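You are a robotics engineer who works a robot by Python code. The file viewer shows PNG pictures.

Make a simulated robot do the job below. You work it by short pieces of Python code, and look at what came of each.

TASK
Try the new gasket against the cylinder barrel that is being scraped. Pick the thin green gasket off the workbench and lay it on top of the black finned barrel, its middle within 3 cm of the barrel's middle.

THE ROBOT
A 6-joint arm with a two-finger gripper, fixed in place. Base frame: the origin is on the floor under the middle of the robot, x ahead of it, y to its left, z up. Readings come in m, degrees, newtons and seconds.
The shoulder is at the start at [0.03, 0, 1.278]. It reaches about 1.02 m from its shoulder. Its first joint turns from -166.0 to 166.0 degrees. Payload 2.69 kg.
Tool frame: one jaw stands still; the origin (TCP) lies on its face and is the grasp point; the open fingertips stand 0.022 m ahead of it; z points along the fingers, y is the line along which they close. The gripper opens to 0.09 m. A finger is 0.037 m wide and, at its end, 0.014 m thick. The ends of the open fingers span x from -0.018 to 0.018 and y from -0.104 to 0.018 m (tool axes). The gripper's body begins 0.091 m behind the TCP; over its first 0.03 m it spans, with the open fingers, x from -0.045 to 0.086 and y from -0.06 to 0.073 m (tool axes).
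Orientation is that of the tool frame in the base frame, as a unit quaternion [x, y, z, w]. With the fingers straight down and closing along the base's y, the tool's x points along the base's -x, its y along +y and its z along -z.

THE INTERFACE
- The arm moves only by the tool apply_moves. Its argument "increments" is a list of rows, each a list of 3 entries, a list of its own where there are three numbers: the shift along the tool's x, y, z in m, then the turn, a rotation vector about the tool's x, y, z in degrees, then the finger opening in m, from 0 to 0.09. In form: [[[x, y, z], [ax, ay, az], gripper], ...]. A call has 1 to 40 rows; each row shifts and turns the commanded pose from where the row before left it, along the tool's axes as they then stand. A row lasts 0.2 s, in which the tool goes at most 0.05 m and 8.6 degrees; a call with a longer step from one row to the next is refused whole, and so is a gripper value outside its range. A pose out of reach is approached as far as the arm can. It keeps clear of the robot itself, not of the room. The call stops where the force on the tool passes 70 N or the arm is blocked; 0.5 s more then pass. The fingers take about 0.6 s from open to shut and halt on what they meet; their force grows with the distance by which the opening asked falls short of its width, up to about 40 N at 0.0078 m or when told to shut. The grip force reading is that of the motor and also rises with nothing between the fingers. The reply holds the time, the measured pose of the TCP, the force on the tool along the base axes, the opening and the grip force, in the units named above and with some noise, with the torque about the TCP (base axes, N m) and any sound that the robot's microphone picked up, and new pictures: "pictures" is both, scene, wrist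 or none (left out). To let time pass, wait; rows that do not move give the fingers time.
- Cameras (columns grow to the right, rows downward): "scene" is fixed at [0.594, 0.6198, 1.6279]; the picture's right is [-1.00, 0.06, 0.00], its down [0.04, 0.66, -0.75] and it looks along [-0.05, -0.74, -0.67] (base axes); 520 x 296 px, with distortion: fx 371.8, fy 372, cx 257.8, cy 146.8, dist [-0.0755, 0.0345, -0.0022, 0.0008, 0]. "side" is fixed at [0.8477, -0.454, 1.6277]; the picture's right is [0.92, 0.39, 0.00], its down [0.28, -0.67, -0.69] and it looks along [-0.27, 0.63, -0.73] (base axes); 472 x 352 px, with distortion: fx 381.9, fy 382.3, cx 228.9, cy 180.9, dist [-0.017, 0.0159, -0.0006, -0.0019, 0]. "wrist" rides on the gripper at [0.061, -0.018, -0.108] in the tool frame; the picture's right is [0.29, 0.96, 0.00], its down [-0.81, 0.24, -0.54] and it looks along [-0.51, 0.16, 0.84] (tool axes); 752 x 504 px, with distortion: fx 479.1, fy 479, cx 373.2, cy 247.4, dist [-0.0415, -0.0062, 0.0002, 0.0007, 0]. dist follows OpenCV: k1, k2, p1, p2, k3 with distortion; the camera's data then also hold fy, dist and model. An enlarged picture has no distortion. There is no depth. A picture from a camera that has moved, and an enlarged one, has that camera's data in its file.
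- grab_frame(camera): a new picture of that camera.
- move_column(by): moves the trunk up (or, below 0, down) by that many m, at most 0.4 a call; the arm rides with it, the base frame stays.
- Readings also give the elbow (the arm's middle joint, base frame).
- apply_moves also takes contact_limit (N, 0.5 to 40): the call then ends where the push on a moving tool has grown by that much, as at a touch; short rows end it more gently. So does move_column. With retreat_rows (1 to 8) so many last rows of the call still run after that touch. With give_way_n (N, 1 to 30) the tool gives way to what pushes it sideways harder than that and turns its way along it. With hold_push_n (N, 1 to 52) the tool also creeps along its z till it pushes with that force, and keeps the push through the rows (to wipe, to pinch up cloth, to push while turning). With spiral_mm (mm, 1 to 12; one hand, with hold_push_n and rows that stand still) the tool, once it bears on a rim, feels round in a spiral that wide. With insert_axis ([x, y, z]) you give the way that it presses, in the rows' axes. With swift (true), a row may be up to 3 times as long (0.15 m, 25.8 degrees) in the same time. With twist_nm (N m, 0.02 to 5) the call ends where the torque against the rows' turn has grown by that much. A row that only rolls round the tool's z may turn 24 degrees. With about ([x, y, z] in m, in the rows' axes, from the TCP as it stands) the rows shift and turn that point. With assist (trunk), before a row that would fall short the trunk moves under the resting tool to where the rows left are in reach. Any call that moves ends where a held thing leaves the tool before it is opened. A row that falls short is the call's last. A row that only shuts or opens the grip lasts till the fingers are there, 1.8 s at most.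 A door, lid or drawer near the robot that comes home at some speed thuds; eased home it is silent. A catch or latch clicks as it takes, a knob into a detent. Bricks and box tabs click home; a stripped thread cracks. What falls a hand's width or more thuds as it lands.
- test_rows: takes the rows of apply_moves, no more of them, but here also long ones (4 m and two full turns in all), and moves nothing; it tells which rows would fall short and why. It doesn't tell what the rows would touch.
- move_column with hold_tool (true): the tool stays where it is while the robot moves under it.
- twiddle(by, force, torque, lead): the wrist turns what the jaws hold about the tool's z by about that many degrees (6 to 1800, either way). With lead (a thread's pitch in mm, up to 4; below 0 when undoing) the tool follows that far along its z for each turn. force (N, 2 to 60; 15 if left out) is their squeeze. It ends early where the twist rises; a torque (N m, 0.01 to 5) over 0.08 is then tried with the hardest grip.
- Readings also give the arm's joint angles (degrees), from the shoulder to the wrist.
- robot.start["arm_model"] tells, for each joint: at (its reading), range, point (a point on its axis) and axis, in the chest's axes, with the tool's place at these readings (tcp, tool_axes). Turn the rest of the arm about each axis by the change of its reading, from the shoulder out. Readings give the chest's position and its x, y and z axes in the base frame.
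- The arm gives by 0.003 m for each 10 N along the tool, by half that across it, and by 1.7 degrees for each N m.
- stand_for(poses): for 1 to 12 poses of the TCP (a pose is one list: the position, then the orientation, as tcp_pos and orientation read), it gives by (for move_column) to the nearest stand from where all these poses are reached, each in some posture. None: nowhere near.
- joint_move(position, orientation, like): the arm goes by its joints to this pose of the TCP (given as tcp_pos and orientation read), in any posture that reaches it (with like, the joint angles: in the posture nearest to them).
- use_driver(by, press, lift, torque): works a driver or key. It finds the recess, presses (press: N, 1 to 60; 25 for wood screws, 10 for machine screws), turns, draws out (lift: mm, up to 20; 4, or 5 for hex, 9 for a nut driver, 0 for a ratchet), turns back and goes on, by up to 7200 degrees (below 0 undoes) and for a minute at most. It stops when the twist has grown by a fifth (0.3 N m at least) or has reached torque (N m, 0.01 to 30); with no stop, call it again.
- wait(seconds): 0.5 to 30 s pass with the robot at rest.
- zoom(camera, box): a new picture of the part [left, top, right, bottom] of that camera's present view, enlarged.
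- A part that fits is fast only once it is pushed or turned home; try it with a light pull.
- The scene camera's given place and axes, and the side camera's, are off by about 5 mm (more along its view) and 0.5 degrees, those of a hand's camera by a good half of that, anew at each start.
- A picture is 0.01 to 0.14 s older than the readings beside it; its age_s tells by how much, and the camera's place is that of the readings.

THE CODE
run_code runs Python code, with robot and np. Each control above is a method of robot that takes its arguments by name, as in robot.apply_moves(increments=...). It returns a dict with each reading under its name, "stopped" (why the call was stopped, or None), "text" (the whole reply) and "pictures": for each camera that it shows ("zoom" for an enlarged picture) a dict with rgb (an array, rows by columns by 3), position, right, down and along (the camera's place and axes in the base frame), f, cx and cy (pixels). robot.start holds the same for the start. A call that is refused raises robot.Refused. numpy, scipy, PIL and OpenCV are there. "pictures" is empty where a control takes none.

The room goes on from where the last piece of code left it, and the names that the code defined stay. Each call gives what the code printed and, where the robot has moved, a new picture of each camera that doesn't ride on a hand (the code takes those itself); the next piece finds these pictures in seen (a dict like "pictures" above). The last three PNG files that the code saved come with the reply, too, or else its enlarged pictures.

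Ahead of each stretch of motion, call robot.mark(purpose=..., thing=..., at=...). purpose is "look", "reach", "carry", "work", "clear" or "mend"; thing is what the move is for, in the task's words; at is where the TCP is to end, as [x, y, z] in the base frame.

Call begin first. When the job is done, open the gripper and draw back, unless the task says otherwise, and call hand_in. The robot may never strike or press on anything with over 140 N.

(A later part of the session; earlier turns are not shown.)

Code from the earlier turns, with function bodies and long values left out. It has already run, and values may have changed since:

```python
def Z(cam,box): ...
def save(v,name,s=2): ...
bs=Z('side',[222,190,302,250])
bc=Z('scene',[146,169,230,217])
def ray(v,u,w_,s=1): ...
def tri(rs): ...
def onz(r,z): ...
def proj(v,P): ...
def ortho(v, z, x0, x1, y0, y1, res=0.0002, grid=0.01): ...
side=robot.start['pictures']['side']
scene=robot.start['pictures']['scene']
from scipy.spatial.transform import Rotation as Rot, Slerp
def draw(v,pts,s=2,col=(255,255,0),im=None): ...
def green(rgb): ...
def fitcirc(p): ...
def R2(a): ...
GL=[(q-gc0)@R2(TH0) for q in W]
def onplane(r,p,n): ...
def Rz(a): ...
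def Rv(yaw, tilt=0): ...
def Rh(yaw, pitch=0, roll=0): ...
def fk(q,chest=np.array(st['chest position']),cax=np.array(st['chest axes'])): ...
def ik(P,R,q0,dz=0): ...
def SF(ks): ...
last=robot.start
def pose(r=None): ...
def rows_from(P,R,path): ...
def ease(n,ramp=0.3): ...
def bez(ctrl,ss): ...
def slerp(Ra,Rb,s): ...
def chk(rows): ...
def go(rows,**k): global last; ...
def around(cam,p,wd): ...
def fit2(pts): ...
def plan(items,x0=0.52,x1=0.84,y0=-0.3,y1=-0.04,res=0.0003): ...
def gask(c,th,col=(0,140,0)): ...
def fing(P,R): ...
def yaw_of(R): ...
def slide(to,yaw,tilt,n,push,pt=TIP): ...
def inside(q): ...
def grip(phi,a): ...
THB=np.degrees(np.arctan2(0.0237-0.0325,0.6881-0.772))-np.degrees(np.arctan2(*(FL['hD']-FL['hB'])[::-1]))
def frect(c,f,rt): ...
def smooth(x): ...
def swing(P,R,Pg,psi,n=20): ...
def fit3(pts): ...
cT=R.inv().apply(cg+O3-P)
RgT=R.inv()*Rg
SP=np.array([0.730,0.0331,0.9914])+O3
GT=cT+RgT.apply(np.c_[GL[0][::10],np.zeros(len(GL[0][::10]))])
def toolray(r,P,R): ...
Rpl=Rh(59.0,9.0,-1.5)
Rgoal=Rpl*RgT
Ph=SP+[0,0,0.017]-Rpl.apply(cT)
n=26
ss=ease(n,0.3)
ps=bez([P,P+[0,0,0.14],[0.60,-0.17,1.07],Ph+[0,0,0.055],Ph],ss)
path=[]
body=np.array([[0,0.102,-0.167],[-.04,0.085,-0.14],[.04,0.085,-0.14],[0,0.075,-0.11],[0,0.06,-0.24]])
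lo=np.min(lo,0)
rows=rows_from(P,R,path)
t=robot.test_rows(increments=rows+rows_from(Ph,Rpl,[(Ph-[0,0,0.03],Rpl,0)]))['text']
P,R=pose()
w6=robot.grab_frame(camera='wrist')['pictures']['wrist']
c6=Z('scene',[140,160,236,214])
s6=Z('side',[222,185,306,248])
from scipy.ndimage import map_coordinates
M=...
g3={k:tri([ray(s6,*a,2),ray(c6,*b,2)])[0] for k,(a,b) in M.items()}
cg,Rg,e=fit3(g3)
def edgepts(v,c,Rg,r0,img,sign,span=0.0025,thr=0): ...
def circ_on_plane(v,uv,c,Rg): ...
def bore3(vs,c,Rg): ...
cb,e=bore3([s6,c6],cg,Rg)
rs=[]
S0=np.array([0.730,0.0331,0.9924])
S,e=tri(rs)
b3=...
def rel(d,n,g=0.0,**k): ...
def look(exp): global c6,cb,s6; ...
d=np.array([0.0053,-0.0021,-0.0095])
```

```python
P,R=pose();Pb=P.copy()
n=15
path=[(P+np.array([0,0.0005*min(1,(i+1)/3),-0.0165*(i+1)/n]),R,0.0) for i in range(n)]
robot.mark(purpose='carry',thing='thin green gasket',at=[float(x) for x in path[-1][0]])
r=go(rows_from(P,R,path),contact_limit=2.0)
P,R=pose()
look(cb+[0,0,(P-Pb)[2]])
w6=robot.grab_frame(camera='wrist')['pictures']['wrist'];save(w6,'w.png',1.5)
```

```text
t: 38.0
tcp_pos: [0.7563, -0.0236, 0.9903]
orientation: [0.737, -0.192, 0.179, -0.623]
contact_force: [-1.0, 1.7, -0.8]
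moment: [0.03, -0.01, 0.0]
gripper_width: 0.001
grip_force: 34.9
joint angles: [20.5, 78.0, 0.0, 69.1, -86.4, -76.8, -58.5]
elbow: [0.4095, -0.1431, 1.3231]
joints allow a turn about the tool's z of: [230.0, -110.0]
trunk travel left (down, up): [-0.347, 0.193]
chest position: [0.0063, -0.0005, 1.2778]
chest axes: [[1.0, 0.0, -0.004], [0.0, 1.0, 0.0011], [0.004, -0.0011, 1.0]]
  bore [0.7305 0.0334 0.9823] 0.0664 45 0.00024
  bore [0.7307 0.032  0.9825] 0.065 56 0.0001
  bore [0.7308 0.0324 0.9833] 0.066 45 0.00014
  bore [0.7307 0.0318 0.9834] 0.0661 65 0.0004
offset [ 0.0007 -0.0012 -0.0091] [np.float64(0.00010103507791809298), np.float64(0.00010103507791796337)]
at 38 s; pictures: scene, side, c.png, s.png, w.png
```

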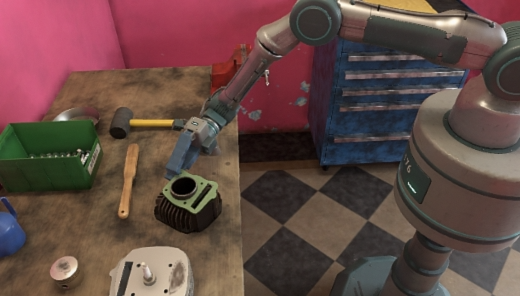

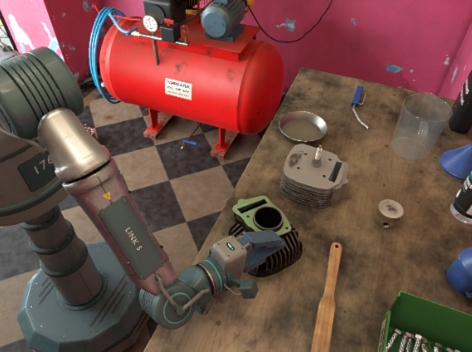

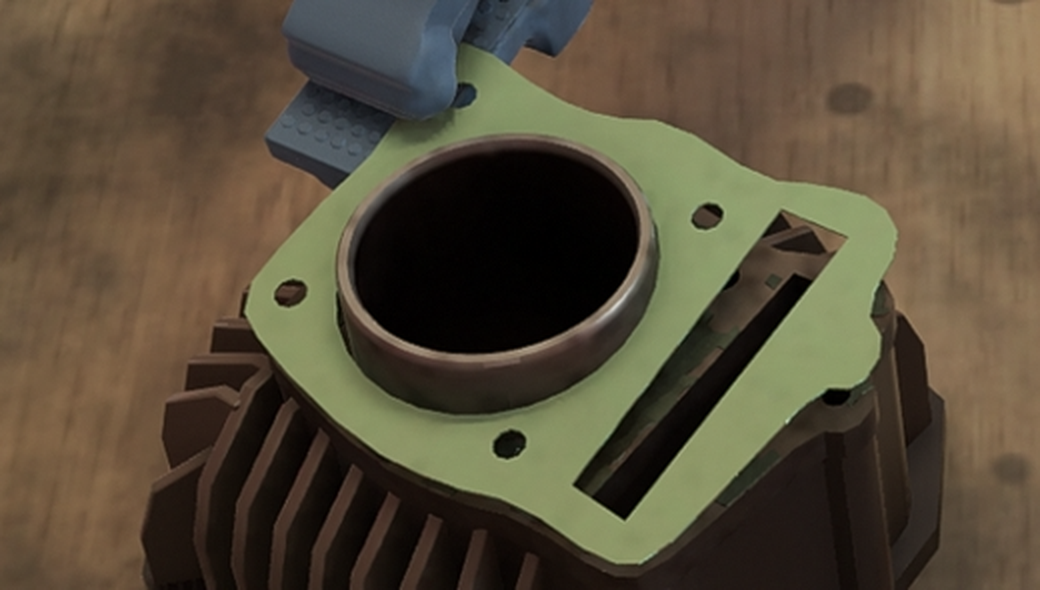

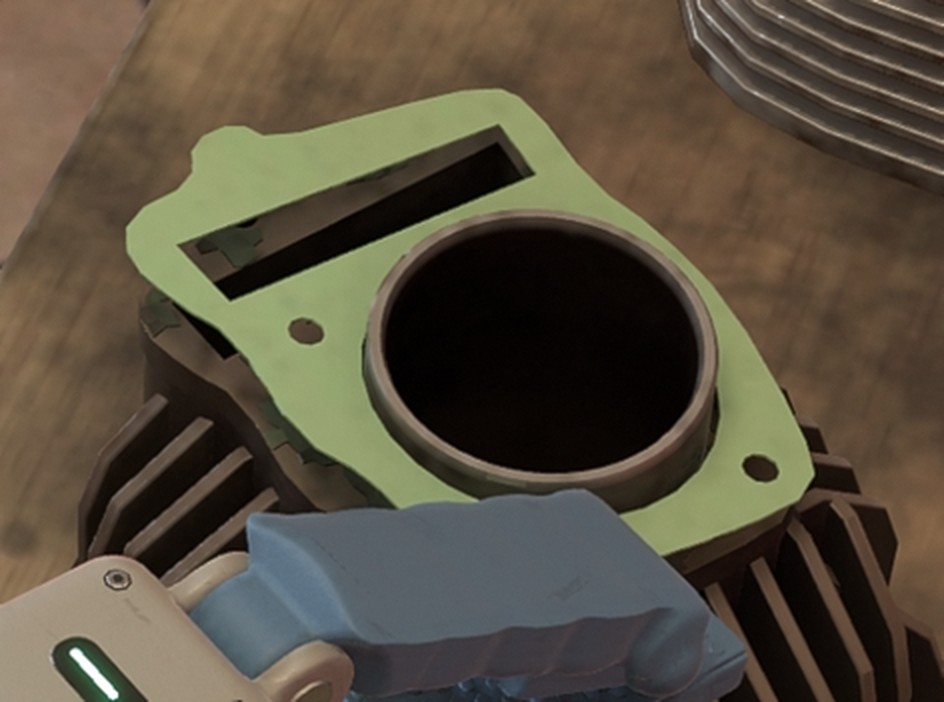

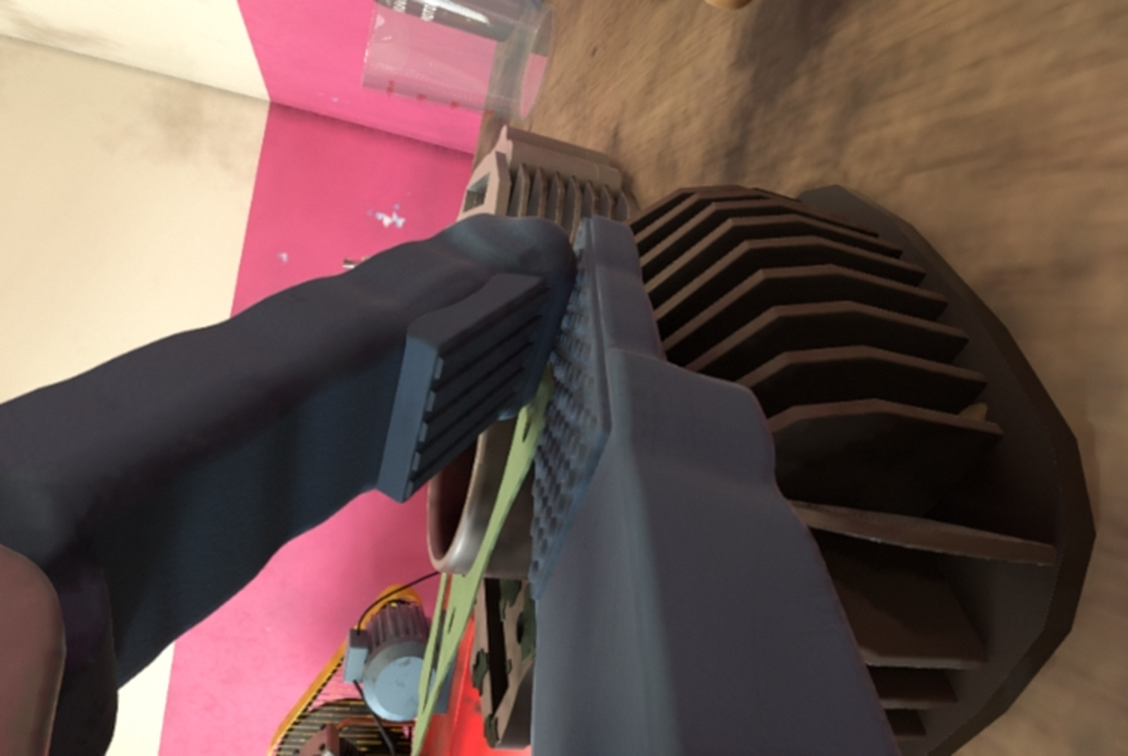

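```python
P,R=pose()
u=np.r_[R2(59-135)@[1,0],0]
path=[(P,R,0.02),(P,R,0.02)]
for dd in (0.0015,0.0045,0.0085,0.013,0.018,0.023,0.028,0.034):path.append((P+u*dd,R,0.025))
for dd,dz,g in ((0.041,0.0005,0.035),(0.049,0.004,0.05),(0.056,0.013,0.065),(0.061,0.028,0.08),(0.064,0.047,0.09),(0.066,0.068,0.09),(0.068,0.088,0.09),(0.069,0.104,0.09),(0.07,0.115,0.09),(0.07,0.12,0.09)):
    path.append((P+u*dd+[-0.5*dz*dz/0.12,0,dz],R,g))
rows=rows_from(P,R,path);chk(rows)
t=robot.test_rows(increments=rows)['text'];print(t);assert 'every row' in t
robot.mark(purpose='clear',thing='thin green gasket',at=[float(x) for x in path[-1][0]])
r=go(rows)
c7=Z('scene',[146,169,230,217]);s7=Z('side',[222,190,302,250]);save(c7,'c.png');save(s7,'s.png')
```

```text
20 rows; max step 0.02367319288623352 0.0
every row is in reach
t: 42.9
tcp_pos: [0.7113, -0.0918, 1.1085]
orientation: [0.735, -0.193, 0.181, -0.625]
contact_force: [0.0, 0.3, 0.3]
moment: [-0.04, 0.03, 0.02]
gripper_width: 0.0897
grip_force: 0.1
joint angles: [27.7, 62.6, 0.0, 81.8, -92.6, -81.0, -55.6]
elbow: [0.3646, -0.172, 1.4284]
joints allow a turn about the tool's z of: [220.0, -110.0]
trunk travel left (down, up): [-0.347, 0.193]
chest position: [0.0059, -0.001, 1.2778]
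chest axes: [[1.0, 0.0, -0.0037], [0.0, 1.0, 0.0015], [0.0037, -0.0015, 1.0]]
at 43 s; pictures: scene, side, c.png, s.png
```

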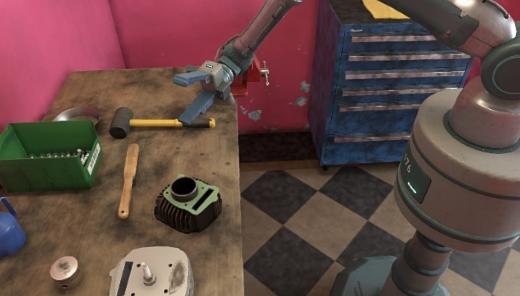

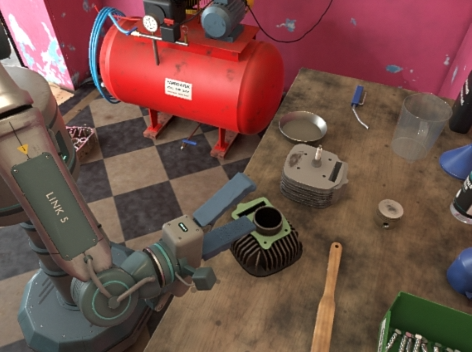

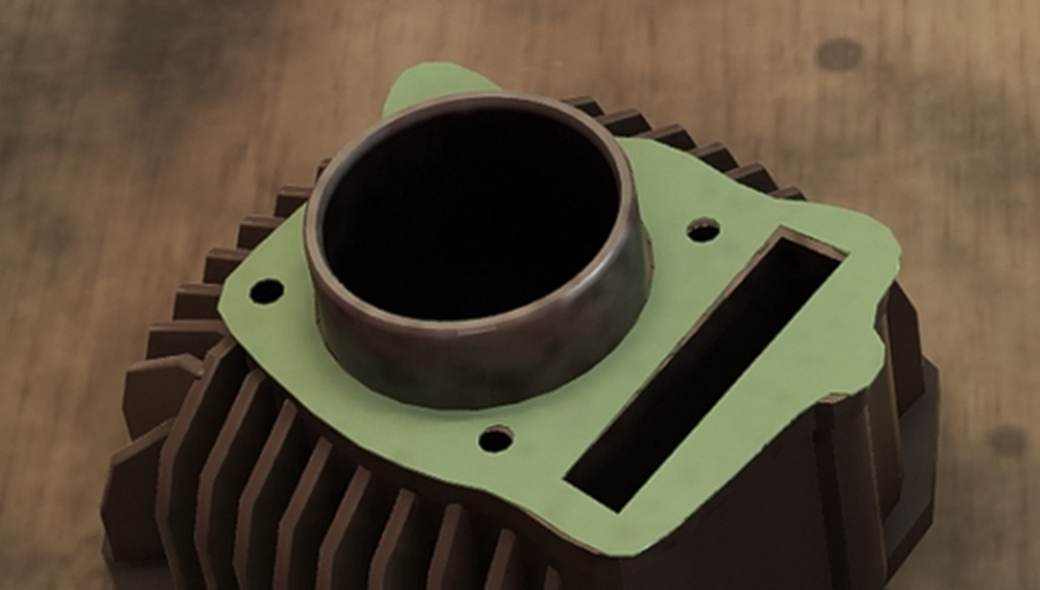

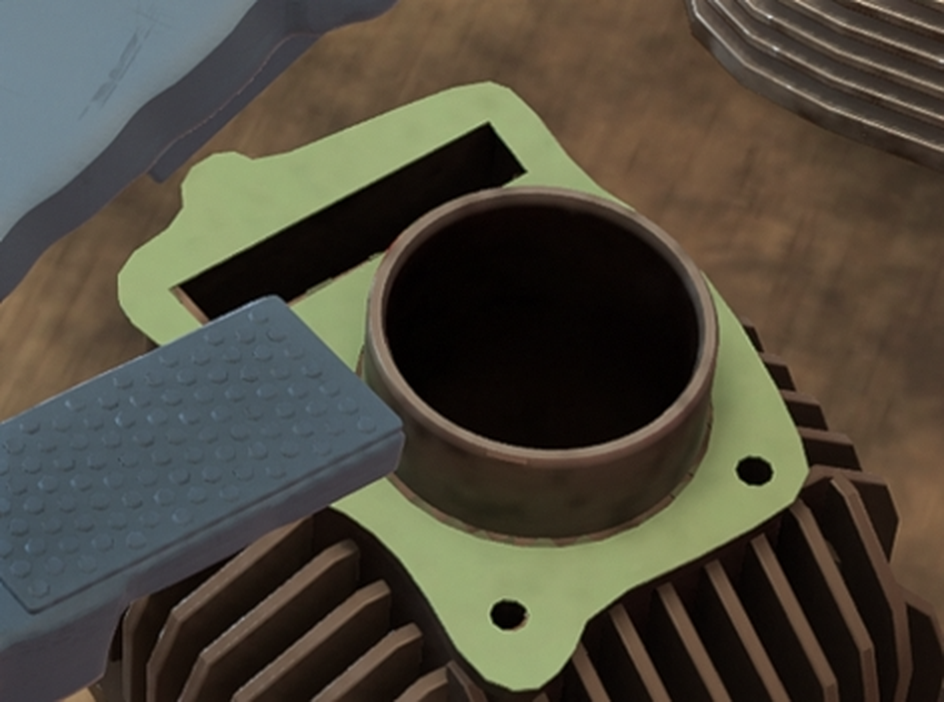

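```python
M={'hB':((754,470),(266,291)),'s2':((169,289),(849,253)),'s3':((489,122),(619,512)),'s4':((526,173),(564,480))}
g3={k:tri([ray(s7,*a,2),ray(c7,*b,2)])[0] for k,(a,b) in M.items()};print(g3)
g3['hA']=onz(ray(s7,509,614,2),0.9705);g3['hD']=onz(ray(c7,703,229,2),0.971)
c_,th,sc=fit2(g3);midg=c_+R2(th)@((GL[0].min(0)+GL[0].max(0))/2)
print('bore off',c_-S[:2],'angle',th-THB,'outline middle to spigot axis',np.linalg.norm(midg-S[:2]))
save(np.vstack([np.hstack([scene['rgb'],seen['scene']['rgb']])[:,:1040],np.pad(np.hstack([side['rgb'],seen['side']['rgb']]),((0,0),(0,96),(0,0)))]),'cmp.png',1.3)
```

```text
{'hB': array([0.7721, 0.0324, 0.9704]), 's2': array([0.6596, 0.0295, 0.9705]), 's3': array([0.7006, 0.0911, 0.9711]), 's4': array([0.7113, 0.0824, 0.9704])}
bore off [ 0.0003 -0.0013] angle 361.49527700133547 outline middle to spigot axis 0.015098084458564566
at 43 s; pictures: cmp.png
```

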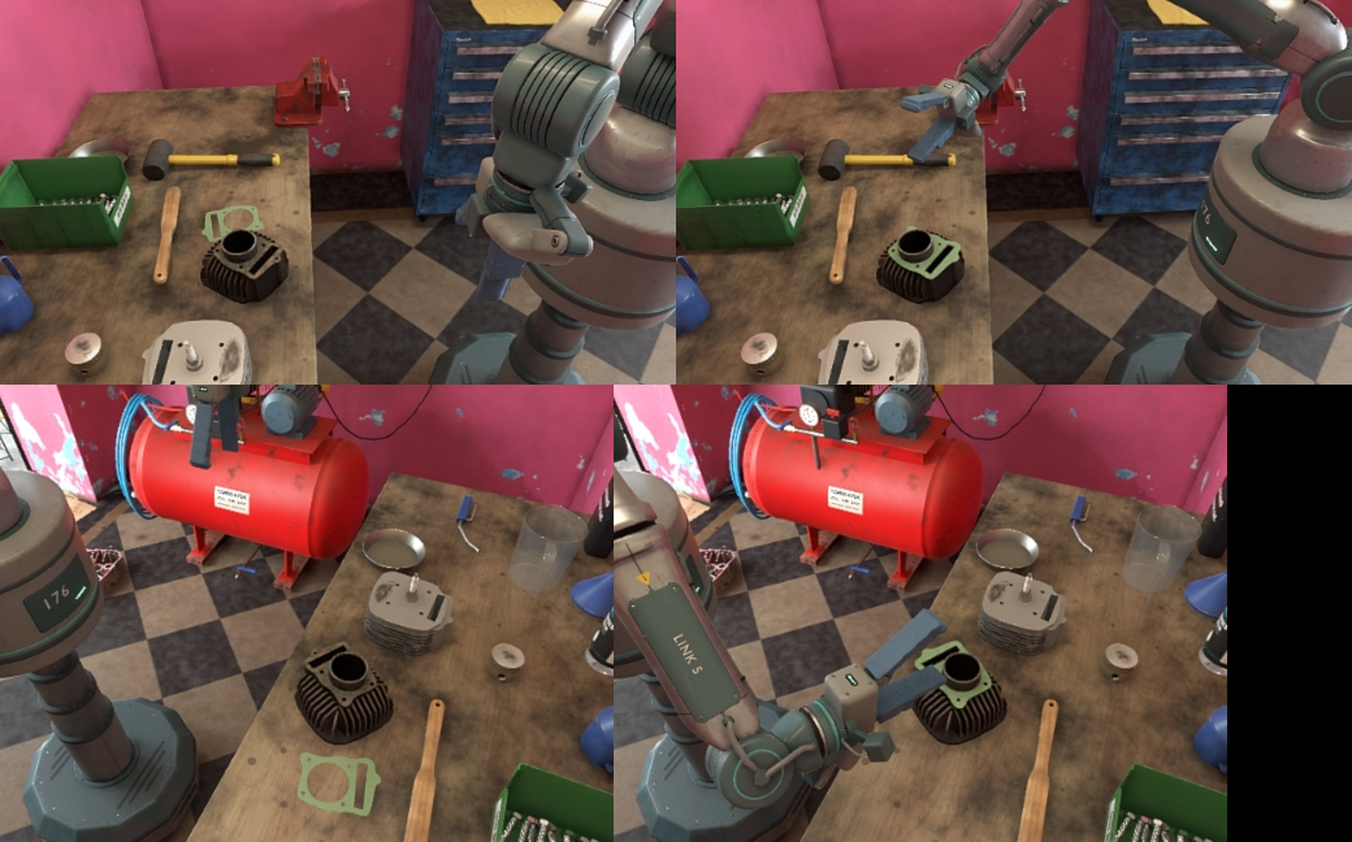

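Request:
hand_in()

```text
Handed in.
```

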